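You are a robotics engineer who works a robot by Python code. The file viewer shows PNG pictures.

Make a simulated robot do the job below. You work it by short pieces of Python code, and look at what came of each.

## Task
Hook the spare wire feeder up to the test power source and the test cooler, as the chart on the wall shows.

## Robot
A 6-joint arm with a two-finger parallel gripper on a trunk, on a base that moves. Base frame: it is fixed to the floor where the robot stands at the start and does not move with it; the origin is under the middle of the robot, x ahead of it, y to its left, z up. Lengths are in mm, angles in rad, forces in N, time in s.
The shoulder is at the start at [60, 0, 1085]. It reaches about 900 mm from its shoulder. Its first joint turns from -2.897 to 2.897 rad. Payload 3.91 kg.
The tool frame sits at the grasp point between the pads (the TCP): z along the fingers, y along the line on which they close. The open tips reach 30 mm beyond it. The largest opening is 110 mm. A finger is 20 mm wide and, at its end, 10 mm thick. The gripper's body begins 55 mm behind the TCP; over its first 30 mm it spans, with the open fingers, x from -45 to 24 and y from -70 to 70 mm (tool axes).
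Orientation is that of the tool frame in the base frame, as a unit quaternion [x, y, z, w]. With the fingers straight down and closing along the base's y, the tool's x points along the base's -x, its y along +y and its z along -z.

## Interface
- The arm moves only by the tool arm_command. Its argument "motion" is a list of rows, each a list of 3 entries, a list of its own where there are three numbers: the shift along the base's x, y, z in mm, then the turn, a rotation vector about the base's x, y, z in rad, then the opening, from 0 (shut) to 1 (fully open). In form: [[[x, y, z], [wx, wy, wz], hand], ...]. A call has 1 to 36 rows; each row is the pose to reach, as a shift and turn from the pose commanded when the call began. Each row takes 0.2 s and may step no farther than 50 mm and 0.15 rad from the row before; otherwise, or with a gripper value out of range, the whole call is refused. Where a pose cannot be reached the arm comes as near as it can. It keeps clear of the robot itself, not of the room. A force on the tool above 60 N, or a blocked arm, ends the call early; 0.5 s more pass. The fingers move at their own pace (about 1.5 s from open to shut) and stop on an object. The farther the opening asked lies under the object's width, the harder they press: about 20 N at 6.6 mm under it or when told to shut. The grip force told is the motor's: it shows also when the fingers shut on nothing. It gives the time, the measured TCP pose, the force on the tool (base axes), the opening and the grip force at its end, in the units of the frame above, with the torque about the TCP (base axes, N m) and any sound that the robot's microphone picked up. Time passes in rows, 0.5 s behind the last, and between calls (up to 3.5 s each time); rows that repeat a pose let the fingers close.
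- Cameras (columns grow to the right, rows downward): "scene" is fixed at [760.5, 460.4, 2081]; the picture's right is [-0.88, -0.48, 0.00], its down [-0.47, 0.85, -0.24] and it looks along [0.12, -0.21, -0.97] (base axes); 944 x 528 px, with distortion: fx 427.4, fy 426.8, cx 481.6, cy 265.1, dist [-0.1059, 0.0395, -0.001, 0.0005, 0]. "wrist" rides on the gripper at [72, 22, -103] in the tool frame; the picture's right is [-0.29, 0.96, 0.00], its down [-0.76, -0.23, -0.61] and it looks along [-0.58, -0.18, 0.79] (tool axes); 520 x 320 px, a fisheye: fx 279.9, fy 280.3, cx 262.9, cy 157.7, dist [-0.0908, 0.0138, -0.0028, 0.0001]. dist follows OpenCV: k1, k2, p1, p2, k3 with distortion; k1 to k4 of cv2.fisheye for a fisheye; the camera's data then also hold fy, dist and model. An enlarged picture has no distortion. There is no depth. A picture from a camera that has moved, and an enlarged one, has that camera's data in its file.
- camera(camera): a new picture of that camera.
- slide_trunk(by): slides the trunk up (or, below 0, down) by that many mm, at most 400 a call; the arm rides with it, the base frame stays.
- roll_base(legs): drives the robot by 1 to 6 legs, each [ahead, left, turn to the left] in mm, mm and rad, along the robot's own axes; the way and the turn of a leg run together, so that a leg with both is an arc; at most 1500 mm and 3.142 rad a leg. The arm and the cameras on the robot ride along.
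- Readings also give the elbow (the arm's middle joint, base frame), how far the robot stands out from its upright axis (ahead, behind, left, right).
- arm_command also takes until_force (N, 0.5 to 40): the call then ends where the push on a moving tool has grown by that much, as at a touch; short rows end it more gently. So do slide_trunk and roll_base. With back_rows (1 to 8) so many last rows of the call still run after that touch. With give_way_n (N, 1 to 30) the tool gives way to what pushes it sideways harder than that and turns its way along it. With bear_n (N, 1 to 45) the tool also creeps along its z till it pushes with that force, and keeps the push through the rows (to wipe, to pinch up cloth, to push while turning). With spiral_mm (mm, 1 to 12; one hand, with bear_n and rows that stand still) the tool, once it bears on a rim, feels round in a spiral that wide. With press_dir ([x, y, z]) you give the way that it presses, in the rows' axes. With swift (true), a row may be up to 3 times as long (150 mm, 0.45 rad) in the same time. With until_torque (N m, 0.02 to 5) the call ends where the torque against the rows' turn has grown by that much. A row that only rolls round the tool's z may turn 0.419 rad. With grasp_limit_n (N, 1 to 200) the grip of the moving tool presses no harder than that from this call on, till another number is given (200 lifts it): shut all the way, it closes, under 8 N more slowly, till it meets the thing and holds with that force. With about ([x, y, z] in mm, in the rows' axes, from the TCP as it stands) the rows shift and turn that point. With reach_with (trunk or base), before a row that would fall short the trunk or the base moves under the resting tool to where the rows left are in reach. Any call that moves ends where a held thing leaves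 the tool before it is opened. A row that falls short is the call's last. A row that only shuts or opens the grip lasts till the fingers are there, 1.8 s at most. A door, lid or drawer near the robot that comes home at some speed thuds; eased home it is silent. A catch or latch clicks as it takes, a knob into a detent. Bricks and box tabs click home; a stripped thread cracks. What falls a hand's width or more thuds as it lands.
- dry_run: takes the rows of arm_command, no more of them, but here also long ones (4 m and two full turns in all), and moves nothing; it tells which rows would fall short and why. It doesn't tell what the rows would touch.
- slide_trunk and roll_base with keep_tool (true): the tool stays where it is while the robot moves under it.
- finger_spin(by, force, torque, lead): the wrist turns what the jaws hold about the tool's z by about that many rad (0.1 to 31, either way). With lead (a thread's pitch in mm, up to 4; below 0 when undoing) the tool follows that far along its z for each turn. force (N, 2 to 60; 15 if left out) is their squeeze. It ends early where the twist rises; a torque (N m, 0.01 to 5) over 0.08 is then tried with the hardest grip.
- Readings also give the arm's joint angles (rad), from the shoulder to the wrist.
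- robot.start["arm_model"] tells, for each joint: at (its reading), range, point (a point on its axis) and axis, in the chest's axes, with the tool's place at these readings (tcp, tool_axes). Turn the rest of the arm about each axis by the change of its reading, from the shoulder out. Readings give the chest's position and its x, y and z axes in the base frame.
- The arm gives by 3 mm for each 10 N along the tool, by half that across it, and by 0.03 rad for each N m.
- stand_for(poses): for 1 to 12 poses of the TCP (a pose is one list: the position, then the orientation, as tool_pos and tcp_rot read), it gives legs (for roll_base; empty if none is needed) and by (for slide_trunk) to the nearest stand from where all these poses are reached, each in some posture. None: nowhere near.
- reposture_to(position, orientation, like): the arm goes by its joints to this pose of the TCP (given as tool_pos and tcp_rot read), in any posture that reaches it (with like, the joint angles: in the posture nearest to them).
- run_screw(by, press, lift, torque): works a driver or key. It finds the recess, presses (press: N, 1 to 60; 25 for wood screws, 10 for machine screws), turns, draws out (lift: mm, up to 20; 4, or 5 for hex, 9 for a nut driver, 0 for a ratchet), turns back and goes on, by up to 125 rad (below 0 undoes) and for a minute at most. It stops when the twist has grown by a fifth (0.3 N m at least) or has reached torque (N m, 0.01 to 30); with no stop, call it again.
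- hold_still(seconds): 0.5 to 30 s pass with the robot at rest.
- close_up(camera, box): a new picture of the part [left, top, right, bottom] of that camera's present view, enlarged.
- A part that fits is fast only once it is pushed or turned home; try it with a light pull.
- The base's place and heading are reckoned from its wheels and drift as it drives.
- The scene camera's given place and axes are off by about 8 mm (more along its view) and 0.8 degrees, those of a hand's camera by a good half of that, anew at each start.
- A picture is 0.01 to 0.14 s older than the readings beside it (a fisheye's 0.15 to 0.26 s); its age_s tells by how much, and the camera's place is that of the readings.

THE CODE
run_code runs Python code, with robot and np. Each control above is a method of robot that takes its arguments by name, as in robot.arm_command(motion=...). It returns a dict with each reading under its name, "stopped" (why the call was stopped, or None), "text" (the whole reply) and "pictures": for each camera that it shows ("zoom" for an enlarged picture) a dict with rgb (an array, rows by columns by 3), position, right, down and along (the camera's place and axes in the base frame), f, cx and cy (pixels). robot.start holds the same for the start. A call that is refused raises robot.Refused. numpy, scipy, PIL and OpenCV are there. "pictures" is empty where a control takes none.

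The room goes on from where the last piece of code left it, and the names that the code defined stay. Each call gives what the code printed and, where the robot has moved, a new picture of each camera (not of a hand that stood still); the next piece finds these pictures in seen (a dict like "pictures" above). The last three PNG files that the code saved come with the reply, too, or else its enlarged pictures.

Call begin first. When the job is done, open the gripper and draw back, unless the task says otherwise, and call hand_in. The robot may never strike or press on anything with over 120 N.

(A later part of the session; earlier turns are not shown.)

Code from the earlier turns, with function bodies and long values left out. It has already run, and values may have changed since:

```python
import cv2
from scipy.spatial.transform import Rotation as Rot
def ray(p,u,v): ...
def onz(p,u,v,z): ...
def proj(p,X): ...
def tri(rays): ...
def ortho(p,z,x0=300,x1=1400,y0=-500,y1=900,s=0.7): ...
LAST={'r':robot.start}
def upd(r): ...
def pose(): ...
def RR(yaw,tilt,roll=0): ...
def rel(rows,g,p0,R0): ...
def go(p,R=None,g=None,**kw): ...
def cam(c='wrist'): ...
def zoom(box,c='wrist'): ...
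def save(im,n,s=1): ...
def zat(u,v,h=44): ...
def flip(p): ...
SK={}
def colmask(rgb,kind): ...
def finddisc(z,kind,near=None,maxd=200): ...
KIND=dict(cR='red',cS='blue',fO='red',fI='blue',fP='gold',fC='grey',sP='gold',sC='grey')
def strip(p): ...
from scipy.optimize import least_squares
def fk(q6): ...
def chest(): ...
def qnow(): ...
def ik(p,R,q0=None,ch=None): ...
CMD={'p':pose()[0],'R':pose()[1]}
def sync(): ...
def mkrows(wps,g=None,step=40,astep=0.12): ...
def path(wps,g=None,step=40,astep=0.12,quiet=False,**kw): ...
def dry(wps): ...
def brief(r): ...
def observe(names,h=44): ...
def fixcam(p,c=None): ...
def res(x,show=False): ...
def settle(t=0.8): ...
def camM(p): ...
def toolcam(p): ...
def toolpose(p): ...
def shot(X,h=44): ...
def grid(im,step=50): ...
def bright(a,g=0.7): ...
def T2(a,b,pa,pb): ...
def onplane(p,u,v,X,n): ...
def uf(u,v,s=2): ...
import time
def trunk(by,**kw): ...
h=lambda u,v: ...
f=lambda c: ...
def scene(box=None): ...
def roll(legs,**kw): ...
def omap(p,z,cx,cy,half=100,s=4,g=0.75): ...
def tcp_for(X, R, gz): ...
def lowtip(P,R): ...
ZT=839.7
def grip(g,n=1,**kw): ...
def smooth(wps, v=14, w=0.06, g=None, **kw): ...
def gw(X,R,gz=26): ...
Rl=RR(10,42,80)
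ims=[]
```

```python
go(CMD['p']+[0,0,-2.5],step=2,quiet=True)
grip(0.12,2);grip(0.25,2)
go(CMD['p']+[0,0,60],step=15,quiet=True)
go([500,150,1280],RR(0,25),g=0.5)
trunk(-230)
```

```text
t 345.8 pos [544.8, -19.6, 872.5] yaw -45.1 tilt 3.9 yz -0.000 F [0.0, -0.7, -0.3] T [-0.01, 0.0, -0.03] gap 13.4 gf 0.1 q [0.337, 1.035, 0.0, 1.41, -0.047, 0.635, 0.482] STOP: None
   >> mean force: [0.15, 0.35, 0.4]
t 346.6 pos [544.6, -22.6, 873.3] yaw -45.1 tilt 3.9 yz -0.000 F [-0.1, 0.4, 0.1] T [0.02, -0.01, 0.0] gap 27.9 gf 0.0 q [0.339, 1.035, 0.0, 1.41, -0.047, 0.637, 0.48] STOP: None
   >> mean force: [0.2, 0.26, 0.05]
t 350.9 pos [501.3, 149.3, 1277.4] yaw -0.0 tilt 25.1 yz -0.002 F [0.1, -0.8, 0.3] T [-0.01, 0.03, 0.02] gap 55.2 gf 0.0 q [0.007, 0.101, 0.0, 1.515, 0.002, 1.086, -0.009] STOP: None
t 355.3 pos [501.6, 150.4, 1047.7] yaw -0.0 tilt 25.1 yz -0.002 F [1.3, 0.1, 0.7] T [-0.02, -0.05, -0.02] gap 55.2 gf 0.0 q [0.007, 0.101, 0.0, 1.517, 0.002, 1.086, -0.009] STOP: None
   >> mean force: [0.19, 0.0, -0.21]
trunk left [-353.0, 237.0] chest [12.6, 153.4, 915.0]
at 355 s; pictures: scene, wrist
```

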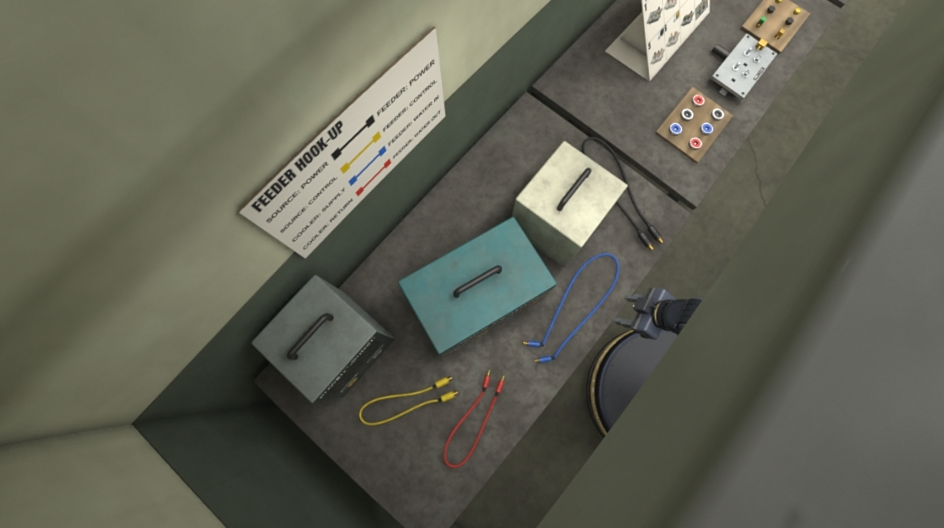

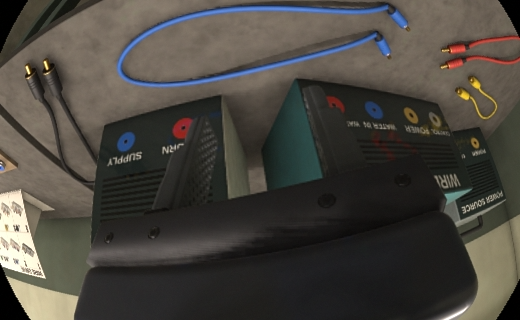

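```python
go([430,150,1100],RR(0,25),g=1,quiet=True)
roll([[100,80,0]])
def remeasure(views,names,minv=2):
    obs={n:[] for n in names}
    for p,R in views:
        r=go(p,R,quiet=True);settle()
        w=fixcam(cam())
        for n in names:
            u,v=proj(w,SK[n])[0]
            if not(30<u<490 and 15<v<200): continue
            z=fixcam(zat(u,v)); b=finddisc(z,KIND[n],proj(z,SK[n])[0],130)
            if b is not None: obs[n].append(ray(z,*b[1][0]))
    out={}
    for n in names:
        if len(obs[n])>=minv:
            X,e=tri(obs[n]);print(n,X,'moved',X-SK[n],'res',e);out[n]=X
        else: print(n,'seen',len(obs[n]))
    return out,obs
SK['fC']=SK['fP']+(SK['fP']-SK['fO'])/np.linalg.norm(SK['fP']-SK['fO'])*70
o,obs=remeasure([([540,-60,960],RR(-5,35)),([560,120,990],RR(-25,28)),([600,170,960],RR(15,35)),([650,280,960],RR(-28,35)),([680,400,960],RR(-55,35))],['cS','cR','fO','fI','fP','fC'])
```

```text
t 358.0 pos [528.1, 230.0, 1098.9] yaw 0.1 tilt 24.8 yz 0.006 F [0.6, 0.1, 0.1] T [-0.02, -0.02, -0.03] gap 110.0 gf 0.1 q [0.017, -0.103, 0.0, 1.548, 0.012, 1.262, -0.017] STOP: None
base [113.3, 231.6, -0.002] chest [113.0, 234.0, 914.3] tcp [528.1, 230.1, 1098.8]
cS [656.99 -86.68 888.22] moved [-0.9   1.63 -1.07] res [0.19, 0.19]
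cR [670.67  11.56 888.12] moved [-1.13  0.7  -1.11] res [0.61, 1.28, 1.0, 0.84]
fO [710.98 222.94 888.58] moved [-0.24  1.76 -0.85] res [0.45, 0.89, 1.18, 0.93, 0.56]
fI [747.72 288.31 888.5 ] moved [-0.15  1.82 -0.95] res [0.73, 1.26, 0.78, 0.54]
fP seen 1
fC seen 1
at 374 s; pictures: scene, wrist, 451_zoom.png, 452_zoom.png, 453_zoom.png
```

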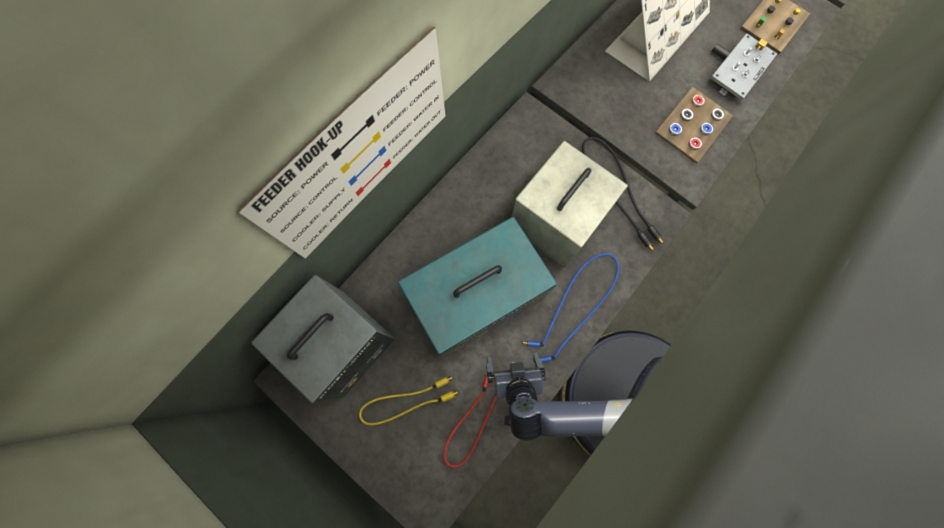

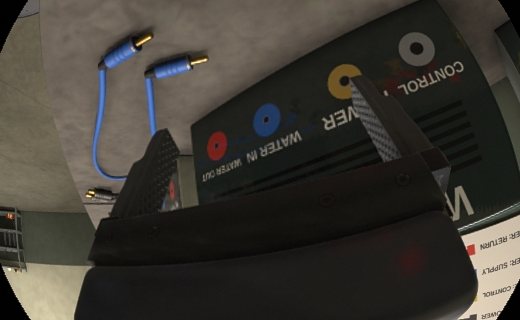

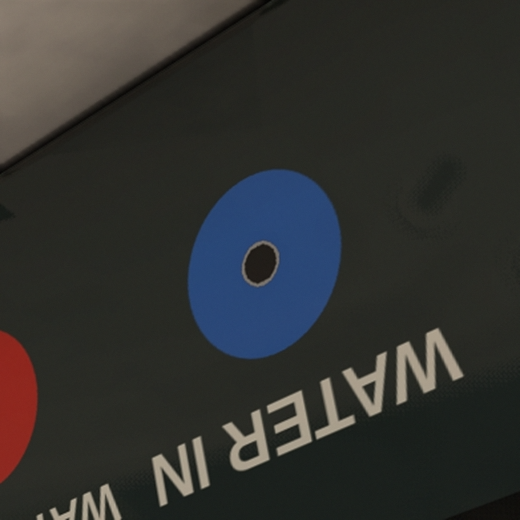

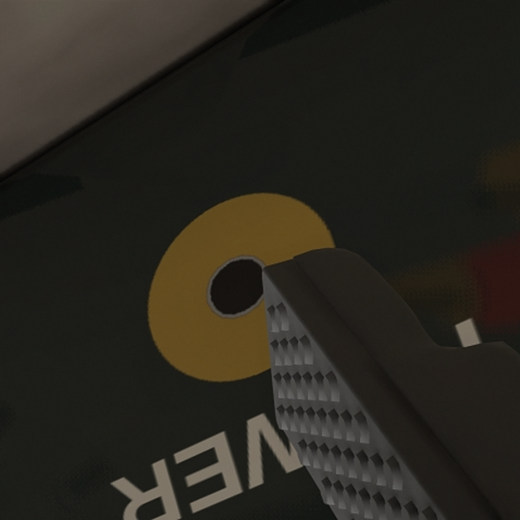

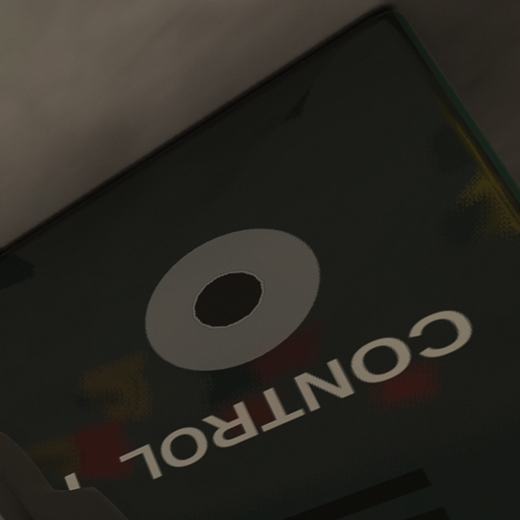

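```python
SK.update(o)
for n in ('fP','fC'): SK[n]=SK[n]+np.array([-0.2,1.8,-0.9])
S=scene();pi_,po_=onz(S,533,344,848),onz(S,544,358,848);print(pi_,po_)
go([660,330,925],RR(-50,-12),quiet=True);settle();v1=shot(pi_,50)
go([625,265,905],RR(100,30),quiet=True) if False else None
go([630,370,900],RR(-55,38),quiet=True);settle();v2=shot(pi_,50)
save(np.hstack([grid(bright(v1['rgb'])),grid(bright(v2['rgb']))]),'a.png')
```

```text
[653.82 314.66 848.  ] [607.75 333.71 848.  ]
at 380 s; pictures: scene, wrist, a.png
```

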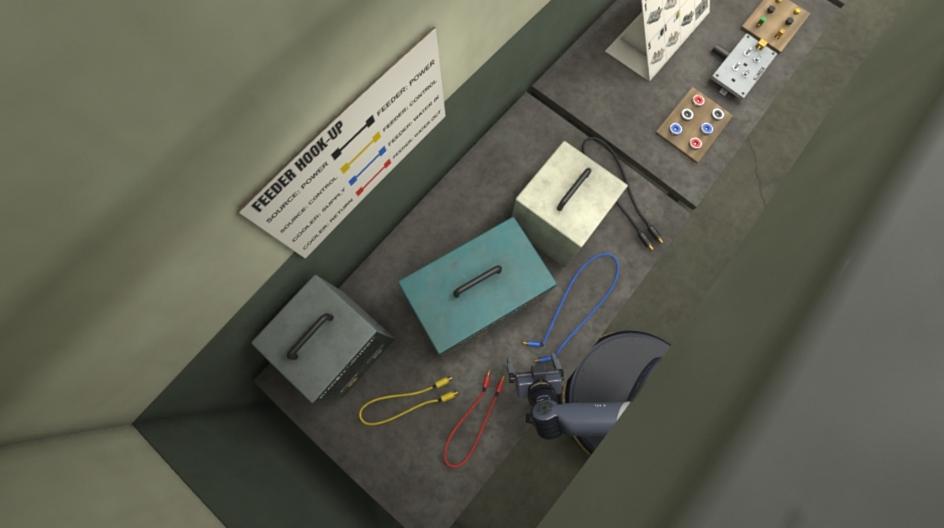

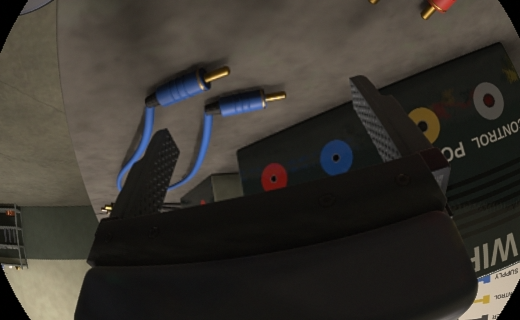

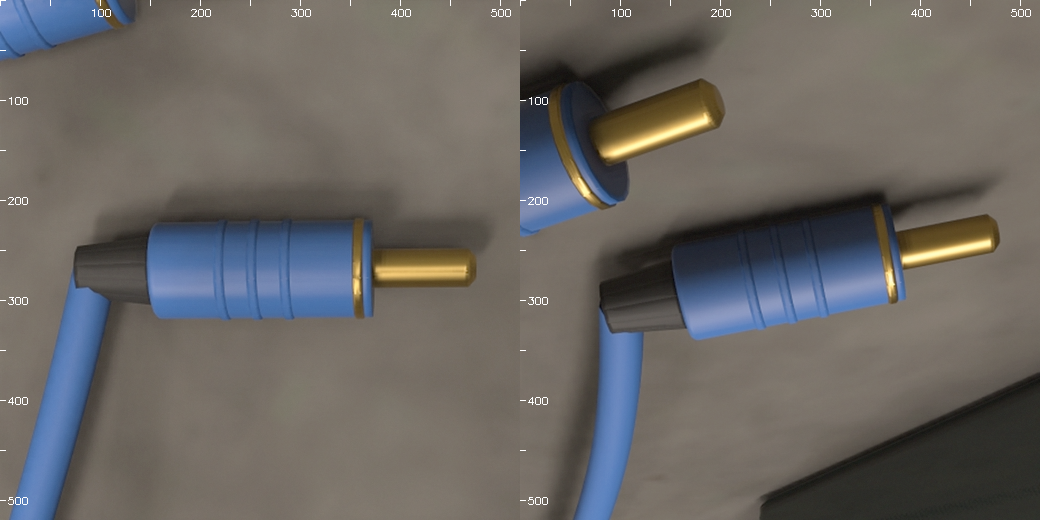

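```python
def axis_of(yaw,pit):
    y,p=np.radians([yaw,pit]);return np.array([np.cos(y)*np.cos(p),np.sin(y)*np.cos(p),np.sin(p)])
ANG=np.linspace(0,2*np.pi,72,endpoint=False)
def pproj(p,X):
    X=np.atleast_2d(X)-p['position'];z=X@p['along']
    return np.stack([X@p['right']/z*p['f']+p['cx'],X@p['down']/z*p['f']+p['cy']],1)
def rings(C,a,prof):
    e1=np.cross(a,[0.01,0.02,1]);e1/=np.linalg.norm(e1);e2=np.cross(a,e1)
    ring=np.cos(ANG)[:,None]*e1+np.sin(ANG)[:,None]*e2
    return np.concatenate([C+a*s+r*ring for s,r in prof])
def parts(D):
    rb,Lb,rp,Lp=D
    return dict(body=[(-Lb,rb-1.0),(-Lb+1.2,rb),(-0.5,rb),(0,rb-0.4)],pin=[(0,rp),(Lp-1.3,rp),(Lp,rp-1.1)],boot=[(-Lb,rb*0.72 if rb<9 else 6.2),(-Lb-12,4)])
def hull(p,X): return cv2.convexHull(pproj(p,X).astype(np.float32))[:,0]
def sdist(H,pts):
    H=H.astype(float);A=H;B=np.roll(H,-1,0);d=B-A;L=np.linalg.norm(d,axis=1);k=L>1e-6;A,d,L=A[k],d[k],L[k]
    n=np.stack([d[:,1],-d[:,0]],1)/L[:,None]
    if np.mean(((H.mean(0)-A)*n).sum(1))>0: n=-n
    return ((pts[:,None,:]-A[None])*n[None]).sum(2).max(1)
def samples(H,ds=6):
    H=H.astype(float);Hc=np.vstack([H,H[:1]]);L=np.r_[0,np.cumsum(np.linalg.norm(np.diff(Hc,axis=0),axis=1))]
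    s=np.arange(0,L[-1],ds);f=lambda s:np.stack([np.interp(s%L[-1],L,Hc[:,0]),np.interp(s%L[-1],L,Hc[:,1])],1)
    P=f(s);t=f(s+1.5)-f(s-1.5);t/=np.linalg.norm(t,axis=1)[:,None];n=np.stack([t[:,1],-t[:,0]],1)
    if np.mean(((H.mean(0)-P)*n).sum(1))>0: n=-n
    return P,n
def fingerhulls(p,gap):
    P,R=p['tool'];Hs=[]
    for sy in (-1,1):
        for (z0,z1,th) in ((5,30,11),(-55,8,17)):
            X=np.array([[x,sy*y,z] for x in(-10.7,10.7) for y in (gap/2-0.3,gap/2+th) for z in (z0,z1)])
            Hs.append((sy,hull(p,X@R.T+P)))
    return Hs
def shot(X,h=44):
    w=fixcam(cam());u,v=proj(w,X)[0];z0=zat(u,v,h);z=fixcam(z0);z['tool']=toolpose(z0);z['gap']=LAST['r']['finger_gap'];return z
def edgepts(p,C,a,D,rad,occl=(1,),skip=()):
    if 'lab' not in p:
        lab=cv2.cvtColor(bright(p['rgb'],0.7),cv2.COLOR_RGB2LAB).astype(np.float32);lab[...,0]*=0.5;p['lab']=cv2.GaussianBlur(lab,(0,0),1.0)
    Hs={k:hull(p,rings(C,a,v)) for k,v in parts(D).items()};out={}
    front=(p['position']-C)@a>0
    for k in ('body','pin'):
        if k in skip: continue
        P,n=samples(Hs[k]);ok=(P>rad+2).all(1)&(P<517-rad).all(1)
        for k2 in Hs:
            if k2!=k: ok&=sdist(Hs[k2],P)>4
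        if 'tool' in p:
            for sy,H in fingerhulls(p,p['gap']):
                if sy in occl: ok&=sdist(H,P)>rad*0.5+4
        P,n=P[ok],n[ok]
        if not len(P): continue
        ts=np.arange(-rad,rad+0.01,0.5);Q=(P[:,None]+ts[None,:,None]*n[:,None]).astype(np.float32)
        pr=cv2.remap(p['lab'],Q[...,0],Q[...,1],cv2.INTER_LINEAR)
        g=np.linalg.norm(pr[:,2:]-pr[:,:-2],axis=2);gw_=g*np.exp(-0.5*(ts[1:-1]/(rad*0.9))**2);j=gw_.argmax(1)
        good=g[np.arange(len(j)),j]>1.2
        out[k]=(P+ts[1:-1][j][:,None]*n)[good]
    return out
def fitplug(views,C,yaw,pit,D,freeD=False,zprior=None,rads=(16,10,6,4,3),occl=(-1,1)):
    x=np.r_[C,yaw,pit,D,np.zeros(3*len(views))].astype(float);x0=x.copy()
    for rad in rads:
        E=[edgepts(dict(p,position=p['position']+x[9+3*i:12+3*i]),x[:3],axis_of(x[3],x[4]),x[5:9],rad,occl) for i,p in enumerate(views)]
        def f(x):
            a=axis_of(x[3],x[4]);pr=parts(x[5:9]);o=[]
            for i,p in enumerate(views):
                q=dict(p,position=p['position']+x[9+3*i:12+3*i])
                for k,pts in E[i].items():
                    if len(pts):
                        d=sdist(hull(q,rings(x[:3],a,pr[k])),pts)/max(1,rad/4);o.append(np.sign(d)*np.sqrt(np.log1p(d*d)))
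            o.append(x[9:]/0.25);o.append((x[5:9]-x0[5:9])/(1.0 if freeD else 0.003));o.append([(x[4]-x0[4])/5])
            if zprior is not None: o.append([(x[2]-zprior)/0.3])
            return np.concatenate(o)
        x=least_squares(lambda y:f(y+x0-100),x-x0+100,diff_step=2e-4,max_nfev=25).x+x0-100
    ims=[]
    for i,p in enumerate(views):
        q=dict(p,position=p['position']+x[9+3*i:12+3*i]);im=np.ascontiguousarray(bright(p['rgb']))
        for k,v in parts(x[5:9]).items():
            if k!='boot': cv2.polylines(im,[np.round(hull(q,rings(x[:3],axis_of(x[3],x[4]),v))*16).astype(np.int32)],True,(0,255,0),1,cv2.LINE_AA,4)
        for pts in E[i].values():
            for u,v in pts: cv2.circle(im,(int(round(u)),int(round(v))),1,(255,0,255),-1)
        ims.append(im)
    print('shoulder',x[:3],'yaw %.1f pitch %.1f'%(x[3],x[4]),'D',x[5:9],'cam shifts',x[9:])
    return dict(C=x[:3],yaw=x[3],pit=x[4],D=x[5:9],a=axis_of(x[3],x[4]),im=np.hstack(ims))
zc=ZT+7.5
sh=onz(v1,372,268,zc);tl=onz(v1,148,271,zc);tp=onz(v1,476,268,zc);print(sh,np.linalg.norm(sh-tl),np.linalg.norm(sh-tp))
yw=np.degrees(np.arctan2(*(tp-tl)[1::-1]))
t0=time.time();F=fitplug([v1,v2],sh,yw,0,[7.5,35,3,16],freeD=True);print(time.time()-t0)
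save(F['im'],'a.png')
```

```text
[667.75 321.85 847.2 ] 34.95104531108991 15.997162794928178
shoulder [666.72 322.62 847.79] yaw 25.8 pitch -0.1 D [ 7.46 32.51  2.4  17.21] cam shifts [ 0.51  0.89 -0.03 -0.09 -0.16  0.56]
2.317999839782715
at 380 s; pictures: a.png
```

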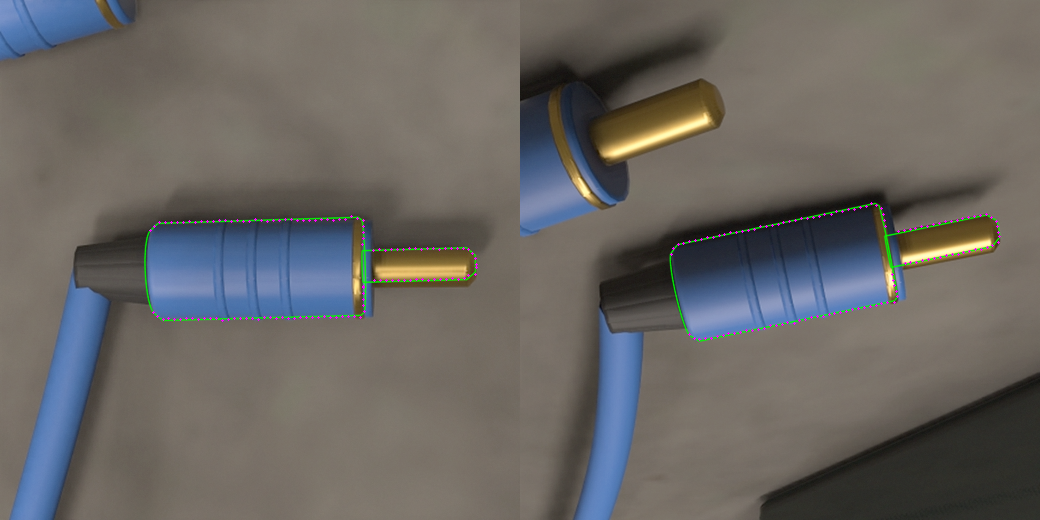

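```python
def feat(p,mode):
    key='feat'+mode
    if key not in p:
        a=cv2.GaussianBlur(p['rgb'].astype(np.float32),(0,0),0.7)
        if mode=='sat':
            s=(a.max(2)-a.min(2))/(a.max(2)+12);s=np.clip(s,0.15,0.42)
            s=cv2.morphologyEx(s,cv2.MORPH_CLOSE,cv2.getStructuringElement(cv2.MORPH_ELLIPSE,(7,7)));p[key]=cv2.GaussianBlur(s,(0,0),0.8)*100
        else:
            lab=cv2.cvtColor(bright(p['rgb'],0.6),cv2.COLOR_RGB2LAB).astype(np.float32);p[key]=cv2.GaussianBlur(lab,(0,0),1.0)
    return p[key]
MODE={'body':'sat','pin':'sat'}
def edgepts(p,C,a,D,rad,occl=(1,),skip=()):
    Hs={k:hull(p,rings(C,a,v)) for k,v in parts(D).items()};out={}
    for k in ('body','pin'):
        if k in skip: continue
        P,n=samples(Hs[k]);ok=(P>rad+2).all(1)&(P<517-rad).all(1)
        for k2 in Hs:
            if k2!=k: ok&=sdist(Hs[k2],P)>4
        if 'tool' in p:
            for sy,H in fingerhulls(p,p['gap']):
                if sy in occl: ok&=sdist(H,P)>rad*0.5+4
        P,n=P[ok],n[ok]
        if not len(P): continue
        ts=np.arange(-rad,rad+0.01,0.5);Q=(P[:,None]+ts[None,:,None]*n[:,None]).astype(np.float32)
        pr=cv2.remap(feat(p,MODE[k]),Q[...,0],Q[...,1],cv2.INTER_LINEAR)
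        g=(pr[:,:-2]-pr[:,2:]) if MODE[k]=='sat' else np.linalg.norm(pr[:,2:]-pr[:,:-2],axis=2)
        gw_=g*np.exp(-0.5*(ts[1:-1]/(rad*0.9))**2);j=gw_.argmax(1)
        good=g[np.arange(len(j)),j]>1.5
        out[k]=(P+ts[1:-1][j][:,None]*n)[good]
    return out
F=fitplug([v1,v2],sh,yw,0,[7.5,35,3,16],freeD=True)
save(F['im'],'a.png')
```

```text
shoulder [668.11 322.13 847.3 ] yaw 25.2 pitch -0.2 D [ 7.22 34.04  2.99 16.06] cam shifts [ 0.47  0.38 -0.07 -0.33 -0.16  0.25]
at 380 s; pictures: a.png
```

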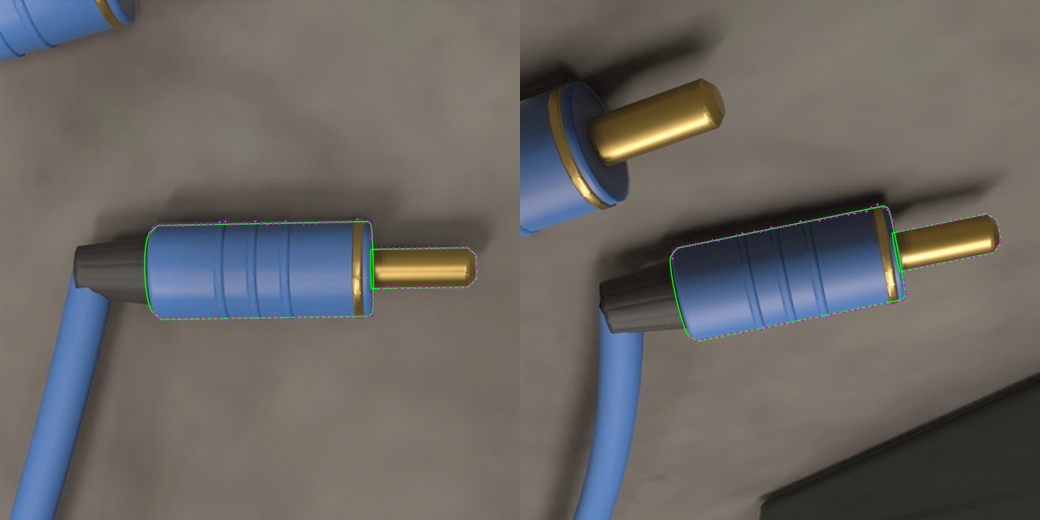

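```python
DIM={'blue':[7.45,34,3,16],'red':[7.45,34,3,16]}
Fi=F
wp=[([620,370,1050],RR(-55,30)),([740,330,1250],RR(10,45,90)),([800,330,1270],RR(15,84,90))]
if dry(wp):
    path(wp,g=0.3);settle();P,R=pose();S=scene();u,v=proj(S,P-R[:,2]*110)[0];S=scene([u-100,v-60,u+100,v+60])
    s=3;zz=np.arange(-260,50,1/s);xx=np.arange(-110,130,1/s)
    X=P+xx[:,None,None]*R[:,0]+zz[None,:,None]*R[:,2]
    uv=proj(S,X.reshape(-1,3)).reshape(len(xx),len(zz),2).astype(np.float32)
    im=np.ascontiguousarray(bright(cv2.remap(S['rgb'],uv[...,0],uv[...,1],cv2.INTER_CUBIC)))
    for z in range(-240,50,20):
        cv2.putText(im,str(z),(int((z+260)*s)-12,10),0,0.35,(255,255,255))
        for x in range(-100,130,20): cv2.drawMarker(im,(int((z+260)*s),int((x+110)*s)),(255,255,0),0,4,1)
    for x in range(-100,130,20): cv2.putText(im,str(x),(2,int((x+110)*s)+4),0,0.35,(255,255,255))
    save(im,'a.png');d=S['position']-P;print(R.T@d/np.linalg.norm(d))
```

```text
dry: every row is in reach
t 384.0 pos [800.7, 328.9, 1269.9] yaw -76.7 tilt 84.0 yz 0.994 F [-1.1, 0.1, 0.2] T [0.02, 0.02, -0.02] gap 32.9 gf 0.2 q [-0.103, 0.347, 0.0, 1.058, 0.527, 0.311, 1.054] STOP: None
[ 0.17  0.98 -0.11]
at 385 s; pictures: scene, wrist, a.png
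```

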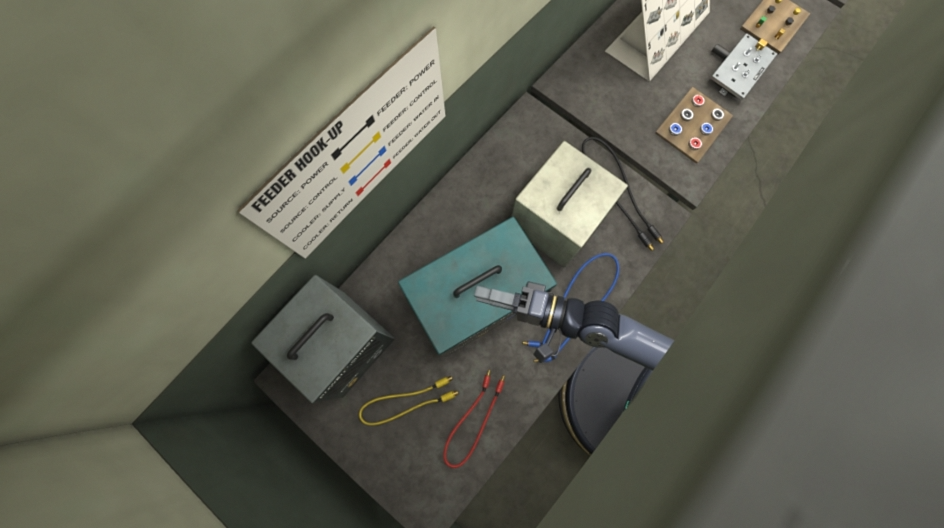

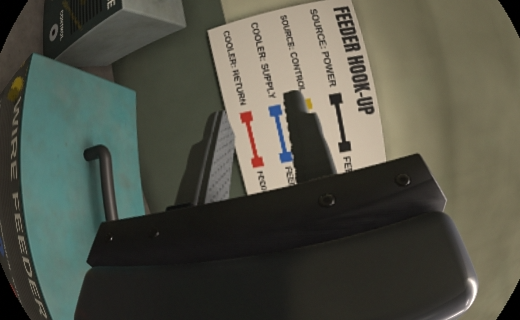

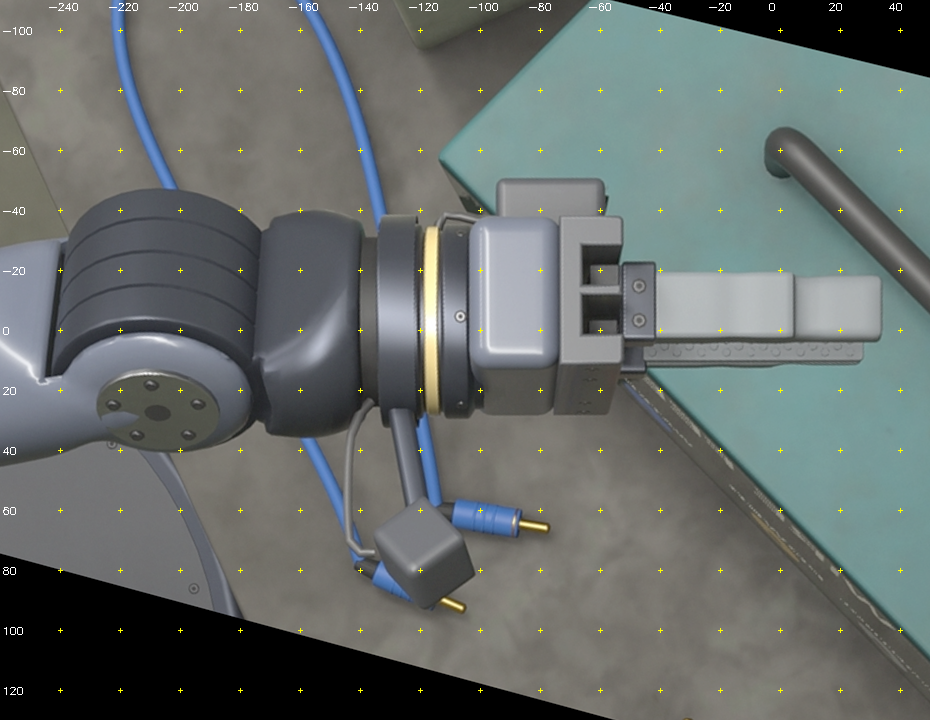

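```python
def grasp_pose(F,tilt,slow,clear=1.0):
    R=RR(F['yaw'],tilt);a=axis_of(F['yaw'],0)
    X=F['C']+a*slow;X[2]=ZT+clear
    return X-R@np.array([10,0,30.]),R
def draw_plug(p,C,a,D,im=None,col=(0,255,0)):
    im=np.ascontiguousarray(bright(p['rgb'])) if im is None else im
    for k,v in parts(D).items():
        if k!='boot': cv2.polylines(im,[np.round(hull(p,rings(C,a,v))*16).astype(np.int32)],True,col,1,cv2.LINE_AA,4)
    return im
Pg,Rg=grasp_pose(Fi,28,-25)
wp=[([720,330,1250],RR(10,45,90)),([620,310,1100],RR(20,28)),(Pg+[0,0,80],Rg),(Pg+[0,0,24],Rg)]
if dry(wp+[(Pg,Rg)]):
    path(wp,g=0.26);settle();z=shot(Fi['C']-Fi['a']*15,50)
    print(z['tool'][0]-CMD['p'],pose()[0]-CMD['p'])
    F2=fitplug([z],Fi['C'],Fi['yaw'],0,DIM['blue'],zprior=ZT+7.45,rads=(10,6,4));save(F2['im'],'a.png',1.5)
```

```text
dry: every row is in reach
t 390.7 pos [641.7, 309.7, 896.8] yaw 25.0 tilt 27.9 yz 0.002 F [-1.0, 0.8, -0.6] T [-0.01, 0.01, -0.03] gap 28.7 gf 0.0 q [-0.093, 0.365, 0.0, 1.703, 0.274, 0.628, -0.531] STOP: None
[-0.25  1.71  2.28] [0.88 1.04 1.32]
shoulder [667.98 323.83 847.1 ] yaw 25.0 pitch 0.2 D [ 7.45 34.    3.   16.  ] cam shifts [0.11 0.31 0.11]
at 391 s; pictures: scene, wrist, a.png
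```

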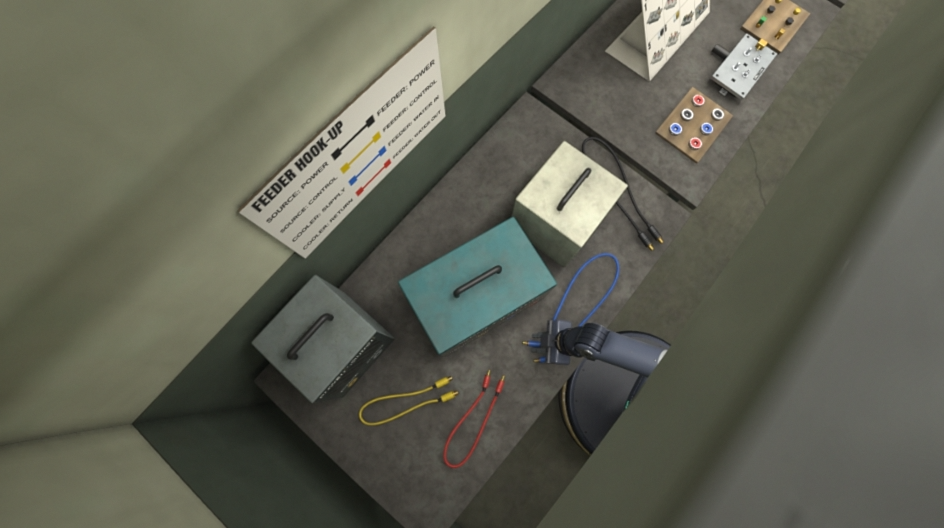

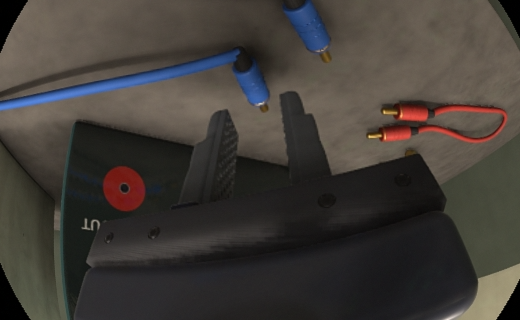

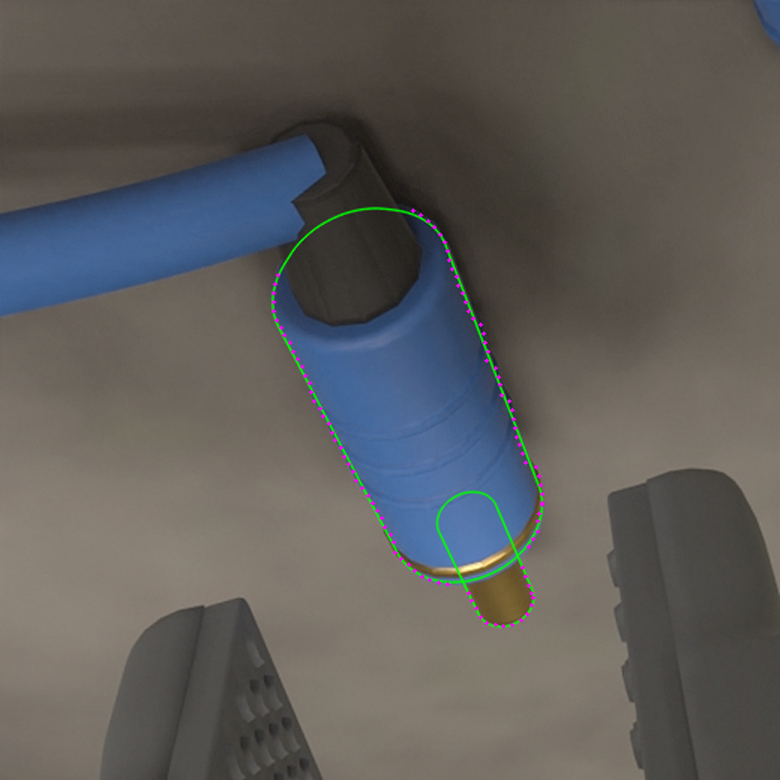

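```python
def descend_grasp(F,z,tilt,slow,clear=1.0):
    Pg,Rg=grasp_pose(F,tilt,slow,clear);Pt,Rt=z['tool']
    P=CMD['p']+(Pg-Pt);R=Rg@Rt.T@CMD['R']
    h=CMD['p'][2]-P[2]
    go(P+[0,0,h-3],R,step=5,quiet=True)
    r=go(P+[0,0,3],step=4,until_force=4,quiet=True)
    if r['stopped']: return r
    r=go(P,step=0.6,until_force=3)
    if r['stopped']: go(CMD['p']+[0,0,0.7],quiet=True)
    return r
def inhand(C,a,D,show=True,h=44):
    # C,a: guess in the tool frame; fits the plug in the tool frame with y held at 0
    P,R=pose();z=shot(P+R@(C-a*10),h);P,R=z['tool'];aw=R@a
    F=fitplug([z],P+R@C,np.degrees(np.arctan2(aw[1],aw[0])),np.degrees(np.arcsin(aw[2])),D,rads=(14,9,6,4,3),occl=(-1,1))
    Ct=R.T@(F['C']-P);at=R.T@F['a'];print('in hand: shoulder',Ct,'tip',Ct+at*D[3],'tilt %.1f side %.1f'%(np.degrees(np.arctan2(at[2],-at[0])),np.degrees(np.arcsin(at[1]))))
    return Ct,at,F,z
r=descend_grasp(F2,z,28,-25)
settle(0.5);zz=shot(F2['C']-F2['a']*15,50);F3=fitplug([zz],F2['C'],F2['yaw'],0,DIM['blue'],zprior=ZT+7.45,rads=(10,6,4))
P,R=zz['tool'];Ct0=R.T@(F3['C']-P);at0=R.T@F3['a'];print('before closing',Ct0,at0)
grip(0,3)
go(CMD['p']+[0,0,35],step=8);settle()
Ct,at,Fh,zh=inhand(Ct0*[1,0,1],at0,DIM['blue'])
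save(np.hstack([F3['im'],Fh['im']]),'a.png')
```

```text
t 395.0 pos [641.3, 308.3, 871.2] yaw 25.0 tilt 28.3 yz 0.000 F [-1.1, -0.7, 0.4] T [0.02, -0.01, 0.0] gap 28.7 gf 0.1 q [-0.091, 0.407, 0.0, 1.742, 0.318, 0.546, -0.581] STOP: None
shoulder [668.38 322.89 847.25] yaw 25.0 pitch 0.4 D [ 7.45 34.    3.   16.  ] cam shifts [0.12 0.54 0.09]
before closing [-15.08   1.02  36.24] [-0.88 -0.    0.47]
t 396.7 pos [641.0, 308.5, 871.1] yaw 25.0 tilt 28.3 yz 0.000 F [-0.5, 1.2, 2.0] T [-0.04, 0.0, 0.0] gap 13.5 gf 19.7 q [-0.091, 0.407, 0.0, 1.742, 0.318, 0.546, -0.583] STOP: None
   >> mean force: [-0.26, 0.71, 1.1]
t 398.2 pos [640.8, 309.2, 906.7] yaw 25.0 tilt 28.3 yz 0.000 F [0.0, 0.1, -0.8] T [0.0, -0.01, -0.02] gap 13.5 gf 20.2 q [-0.091, 0.349, 0.0, 1.695, 0.272, 0.646, -0.527] STOP: None
shoulder [668.21 321.92 880.98] yaw 24.9 pitch 1.8 D [ 7.45 34.    3.   16.  ] cam shifts [0.06 0.14 0.08]
in hand: shoulder [-15.74  -0.7   36.8 ] tip [-30.07  -0.73  43.92] tilt 26.4 side -0.1
at 399 s; pictures: scene, wrist, a.png
```

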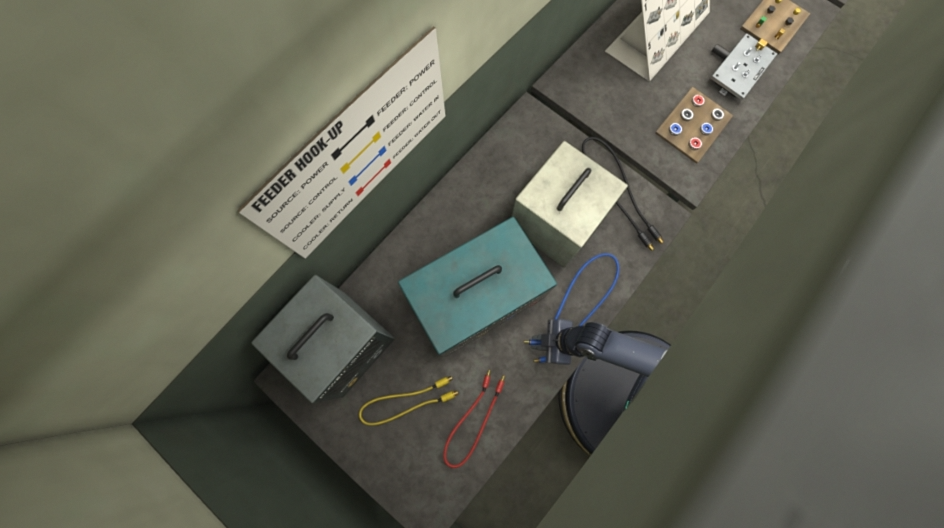

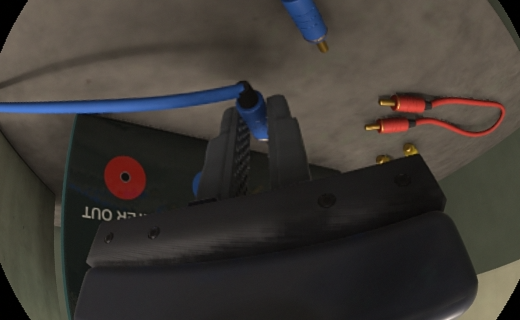

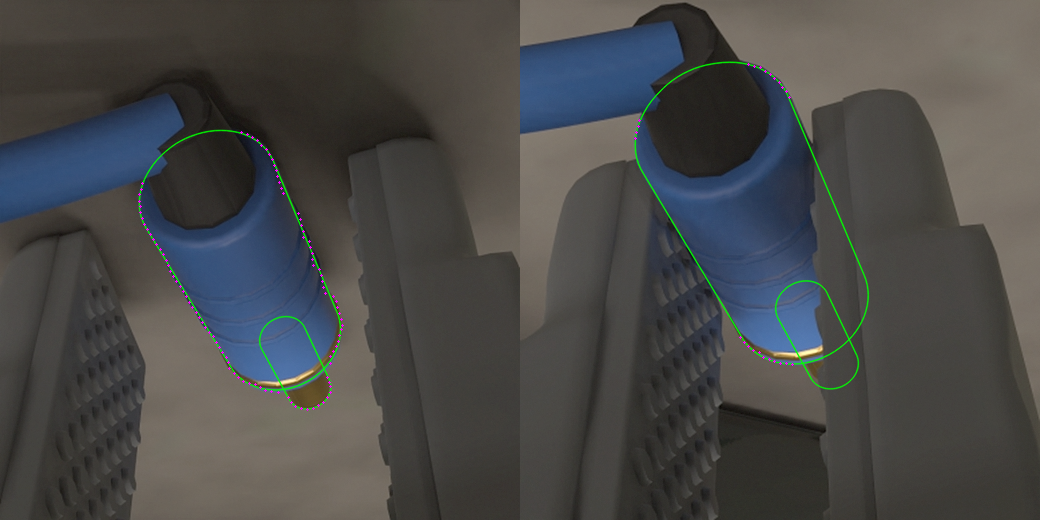

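```python
def inhand(C,a,D,h=44,z=None):
    P,R=pose()
    if z is None: z=shot(P+R@(C-a*10),h)
    P,R=z['tool'];aw=R@a
    F=fitplug([z],P+R@C,np.degrees(np.arctan2(aw[1],aw[0])),np.degrees(np.arcsin(aw[2])),D,rads=(14,9,6,4,3),occl=(1,))
    Ct=R.T@(F['C']-P);at=R.T@F['a'];print('in hand: shoulder',Ct,'tip',Ct+at*D[3],'tilt %.1f side %.1f'%(np.degrees(np.arctan2(at[2],-at[0])),np.degrees(np.arcsin(at[1]))))
    return Ct,at,F,z
Ct,at,Fh,zh=inhand(Ct0*[1,0,1],at0,DIM['blue'],z=zh)
YAW=dict(cR=-8.0,cS=-8.0,fO=-29.1,fI=-29.1,fP=-29.1,fC=-29.1)
def nrm(n): return axis_of(YAW[n],0)
def ins_pose(n,tip,tilt,stand,up=0,left=0):
    R=RR(YAW[n],tilt);return SK[n]-nrm(n)*stand+np.array([0,0,up])+R[:,1]*left-R@tip,R
H=dict(tip=Ct+at*16,tilt=np.degrees(np.arctan2(at[2],-at[0])),C=Ct,a=at,D=DIM['blue'])
wp=[ins_pose('fI',H['tip'],H['tilt'],45,0),ins_pose('fI',H['tip'],H['tilt'],15,-14,1)]
if dry(wp):
    smooth(wp,10,0.06);settle();z=shot(SK['fI'],44)
    im=bright(z['rgb']).copy();u,v=proj(z,SK['fI'])[0];cv2.drawMarker(im,(int(u),int(v)),(255,255,0),0,8,1)
    save(np.hstack([Fh['im'],im]),'a.png')
```

```text
shoulder [667.32 321.8  881.37] yaw 24.9 pitch 0.9 D [ 7.45 34.    3.   16.  ] cam shifts [0.06 0.2  0.03]
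in hand: shoulder [-15.17  -0.43  36.05] tip [-29.39  -0.46  43.38] tilt 27.3 side -0.1
dry: every row is in reach
t 404.4 pos [697.4, 319.7, 900.6] yaw -28.9 tilt 27.3 yz -0.003 F [-0.2, -0.4, 0.2] T [0.0, -0.01, 0.01] gap 13.5 gf 20.1 q [-0.291, 0.541, 0.0, 1.429, -0.443, 0.876, 1.03] STOP: None
at 405 s; pictures: scene, wrist, a.png
```

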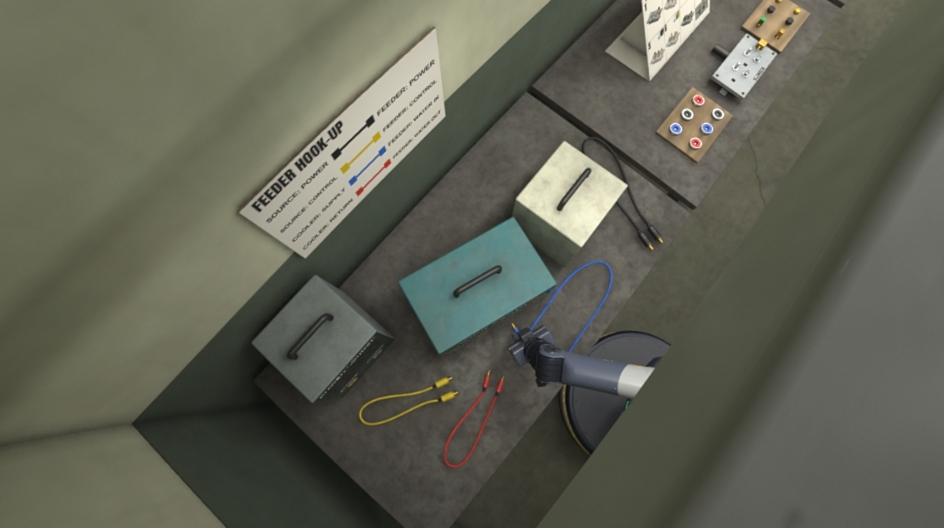

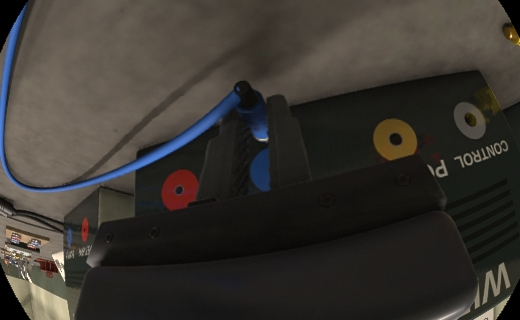

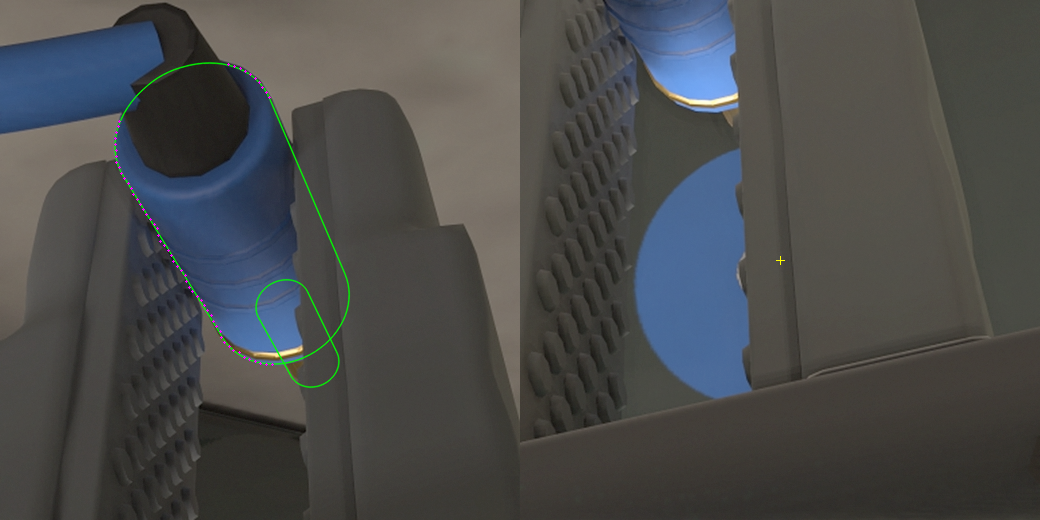

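```python
def look_socket(n,others=(),show=True):
    out={};ims=[]
    for m in (n,)+tuple(others):
        z=shot(SK[m],44);b=finddisc(z,KIND[m],proj(z,SK[m])[0],80)
        im=bright(z['rgb']).copy();u,v=proj(z,SK[m])[0];cv2.drawMarker(im,(int(round(u)),int(round(v))),(255,255,0),0,8,1)
        if b is None: b=findhole(z,m)
        if b is not None:
            X=onplane(z,*b[1][0],SK[m],nrm(m));out[m]=X;cv2.ellipse(im,b[1],(0,255,0),1)
            d=X-SK[m];print(m,'seen - stored: left %.2f up %.2f'%(d@axis_of(YAW[m]+90,0),d[2]))
        ims.append(im)
    P,R=z['tool'];print('tool by camera - cmd',P-CMD['p'],np.degrees(Rot.from_matrix(R@CMD['R'].T).as_rotvec()),'meas-cmd',pose()[0]-CMD['p'])
    return out,z['tool'],np.hstack(ims)
def findhole(z,m):
    # dark blob nearest to the expected place, whole outline inside the disc
    v=cv2.GaussianBlur(z['rgb'].max(2),(0,0),1.0);c=proj(z,SK[m])[0];best=None
    dep=(SK[m]-z['position'])@z['along'];r=dict(red=3.5,blue=3.5,gold=5,grey=6.5)[KIND[m]]*z['f']/dep
    for th in range(20,140,6):
        cs,_=cv2.findContours((v<th).astype(np.uint8),cv2.RETR_LIST,cv2.CHAIN_APPROX_NONE)
        for k in cs:
            if len(k)<30: continue
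            e=cv2.fitEllipse(k);A=cv2.contourArea(k)
            if np.linalg.norm(np.array(e[0])-c)<60 and 0.75<max(e[1])/2/r<1.3 and abs(A/(np.pi*e[1][0]*e[1][1]/4)-1)<0.03:
                best=(best or [])+[e]
    return None if not best else (0,best[len(best)//2])
go(*ins_pose('fI',H['tip'],H['tilt'],15,-14,9),step=4,quiet=True);settle()
o,T,im=look_socket('fI',('fO','fP'));save(im,'a.png')
```

```text
fI seen - stored: left -0.36 up 0.39
fO seen - stored: left -0.70 up 0.24
fP seen - stored: left 0.15 up 1.11
tool by camera - cmd [1.53 0.56 1.1 ] [-0.06  0.03  0.16] meas-cmd [ 2.57 -1.04 -0.3 ]
at 407 s; pictures: scene, wrist, a.png
```

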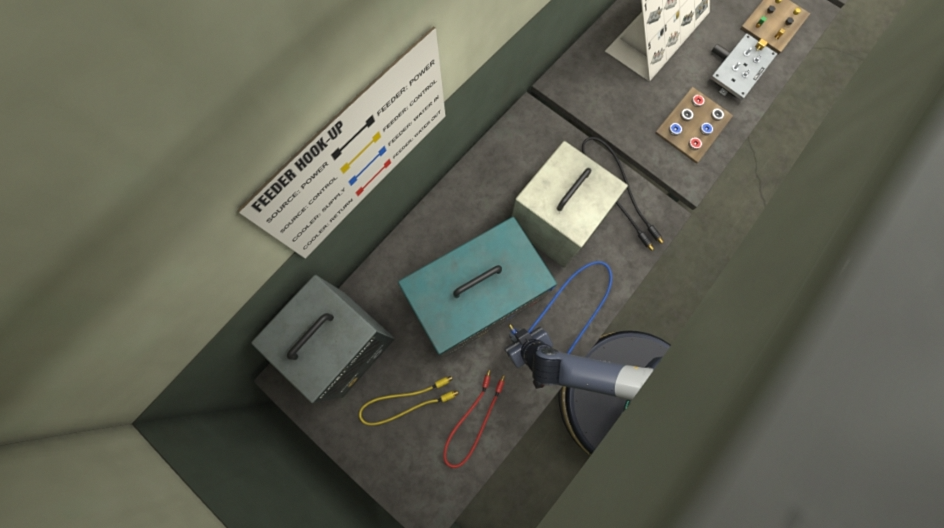

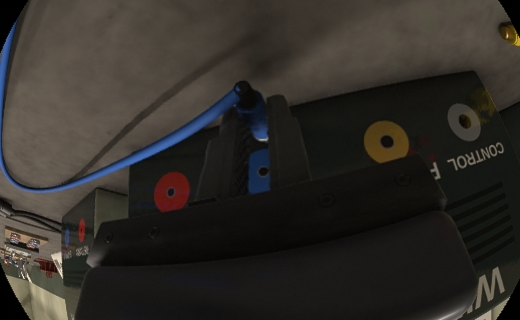

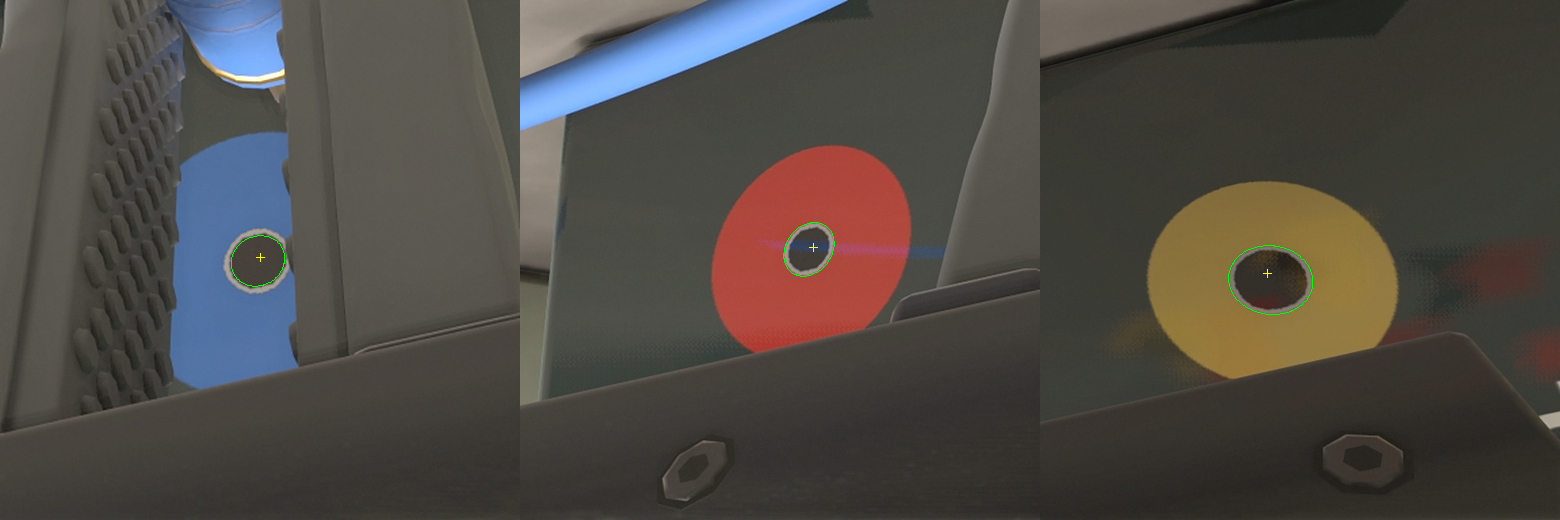

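```python
def align(n,X,T,stand):
    tipw=T[0]+T[1]@H['tip'];return CMD['p']+(X-nrm(n)*stand-tipw)
def tipoff(n,X,T):
    d=T[0]+T[1]@H['tip']-X;return np.array([d@nrm(n),d@axis_of(YAW[n]+90,0),d[2]])
def push(n,dist,F=10,step=1.0):
    p0=CMD['p'].copy();m0=pose()[0]
    r=go(p0+nrm(n)*dist,step=step,until_force=F)
    Fv=np.array(r['contact_force']);print('went %.1f of %.1f; force along %.1f left %.1f up %.1f'%((pose()[0]-m0)@nrm(n),dist,Fv@nrm(n),Fv@axis_of(YAW[n]+90,0),Fv[2]));return r
ref={m:o[m]-o['fI'] for m in o}
go(align('fI',o['fI'],T,3),step=4,quiet=True);settle()
o2,T2_,im=look_socket('fO',('fP',))
for m in o2: print(m,tipoff('fI',o2[m]-ref[m],T2_))
save(im,'a.png')
```

```text
fO seen - stored: left -0.12 up 0.84
fP seen - stored: left -0.22 up 1.44
tool by camera - cmd [1.97 1.   1.11] [-0.17 -0.07  0.14] meas-cmd [1.42 1.23 1.51]
fO [-2.77 -0.02 -0.49]
fP [-2.77  0.92 -0.21]
at 409 s; pictures: scene, wrist, a.png
```

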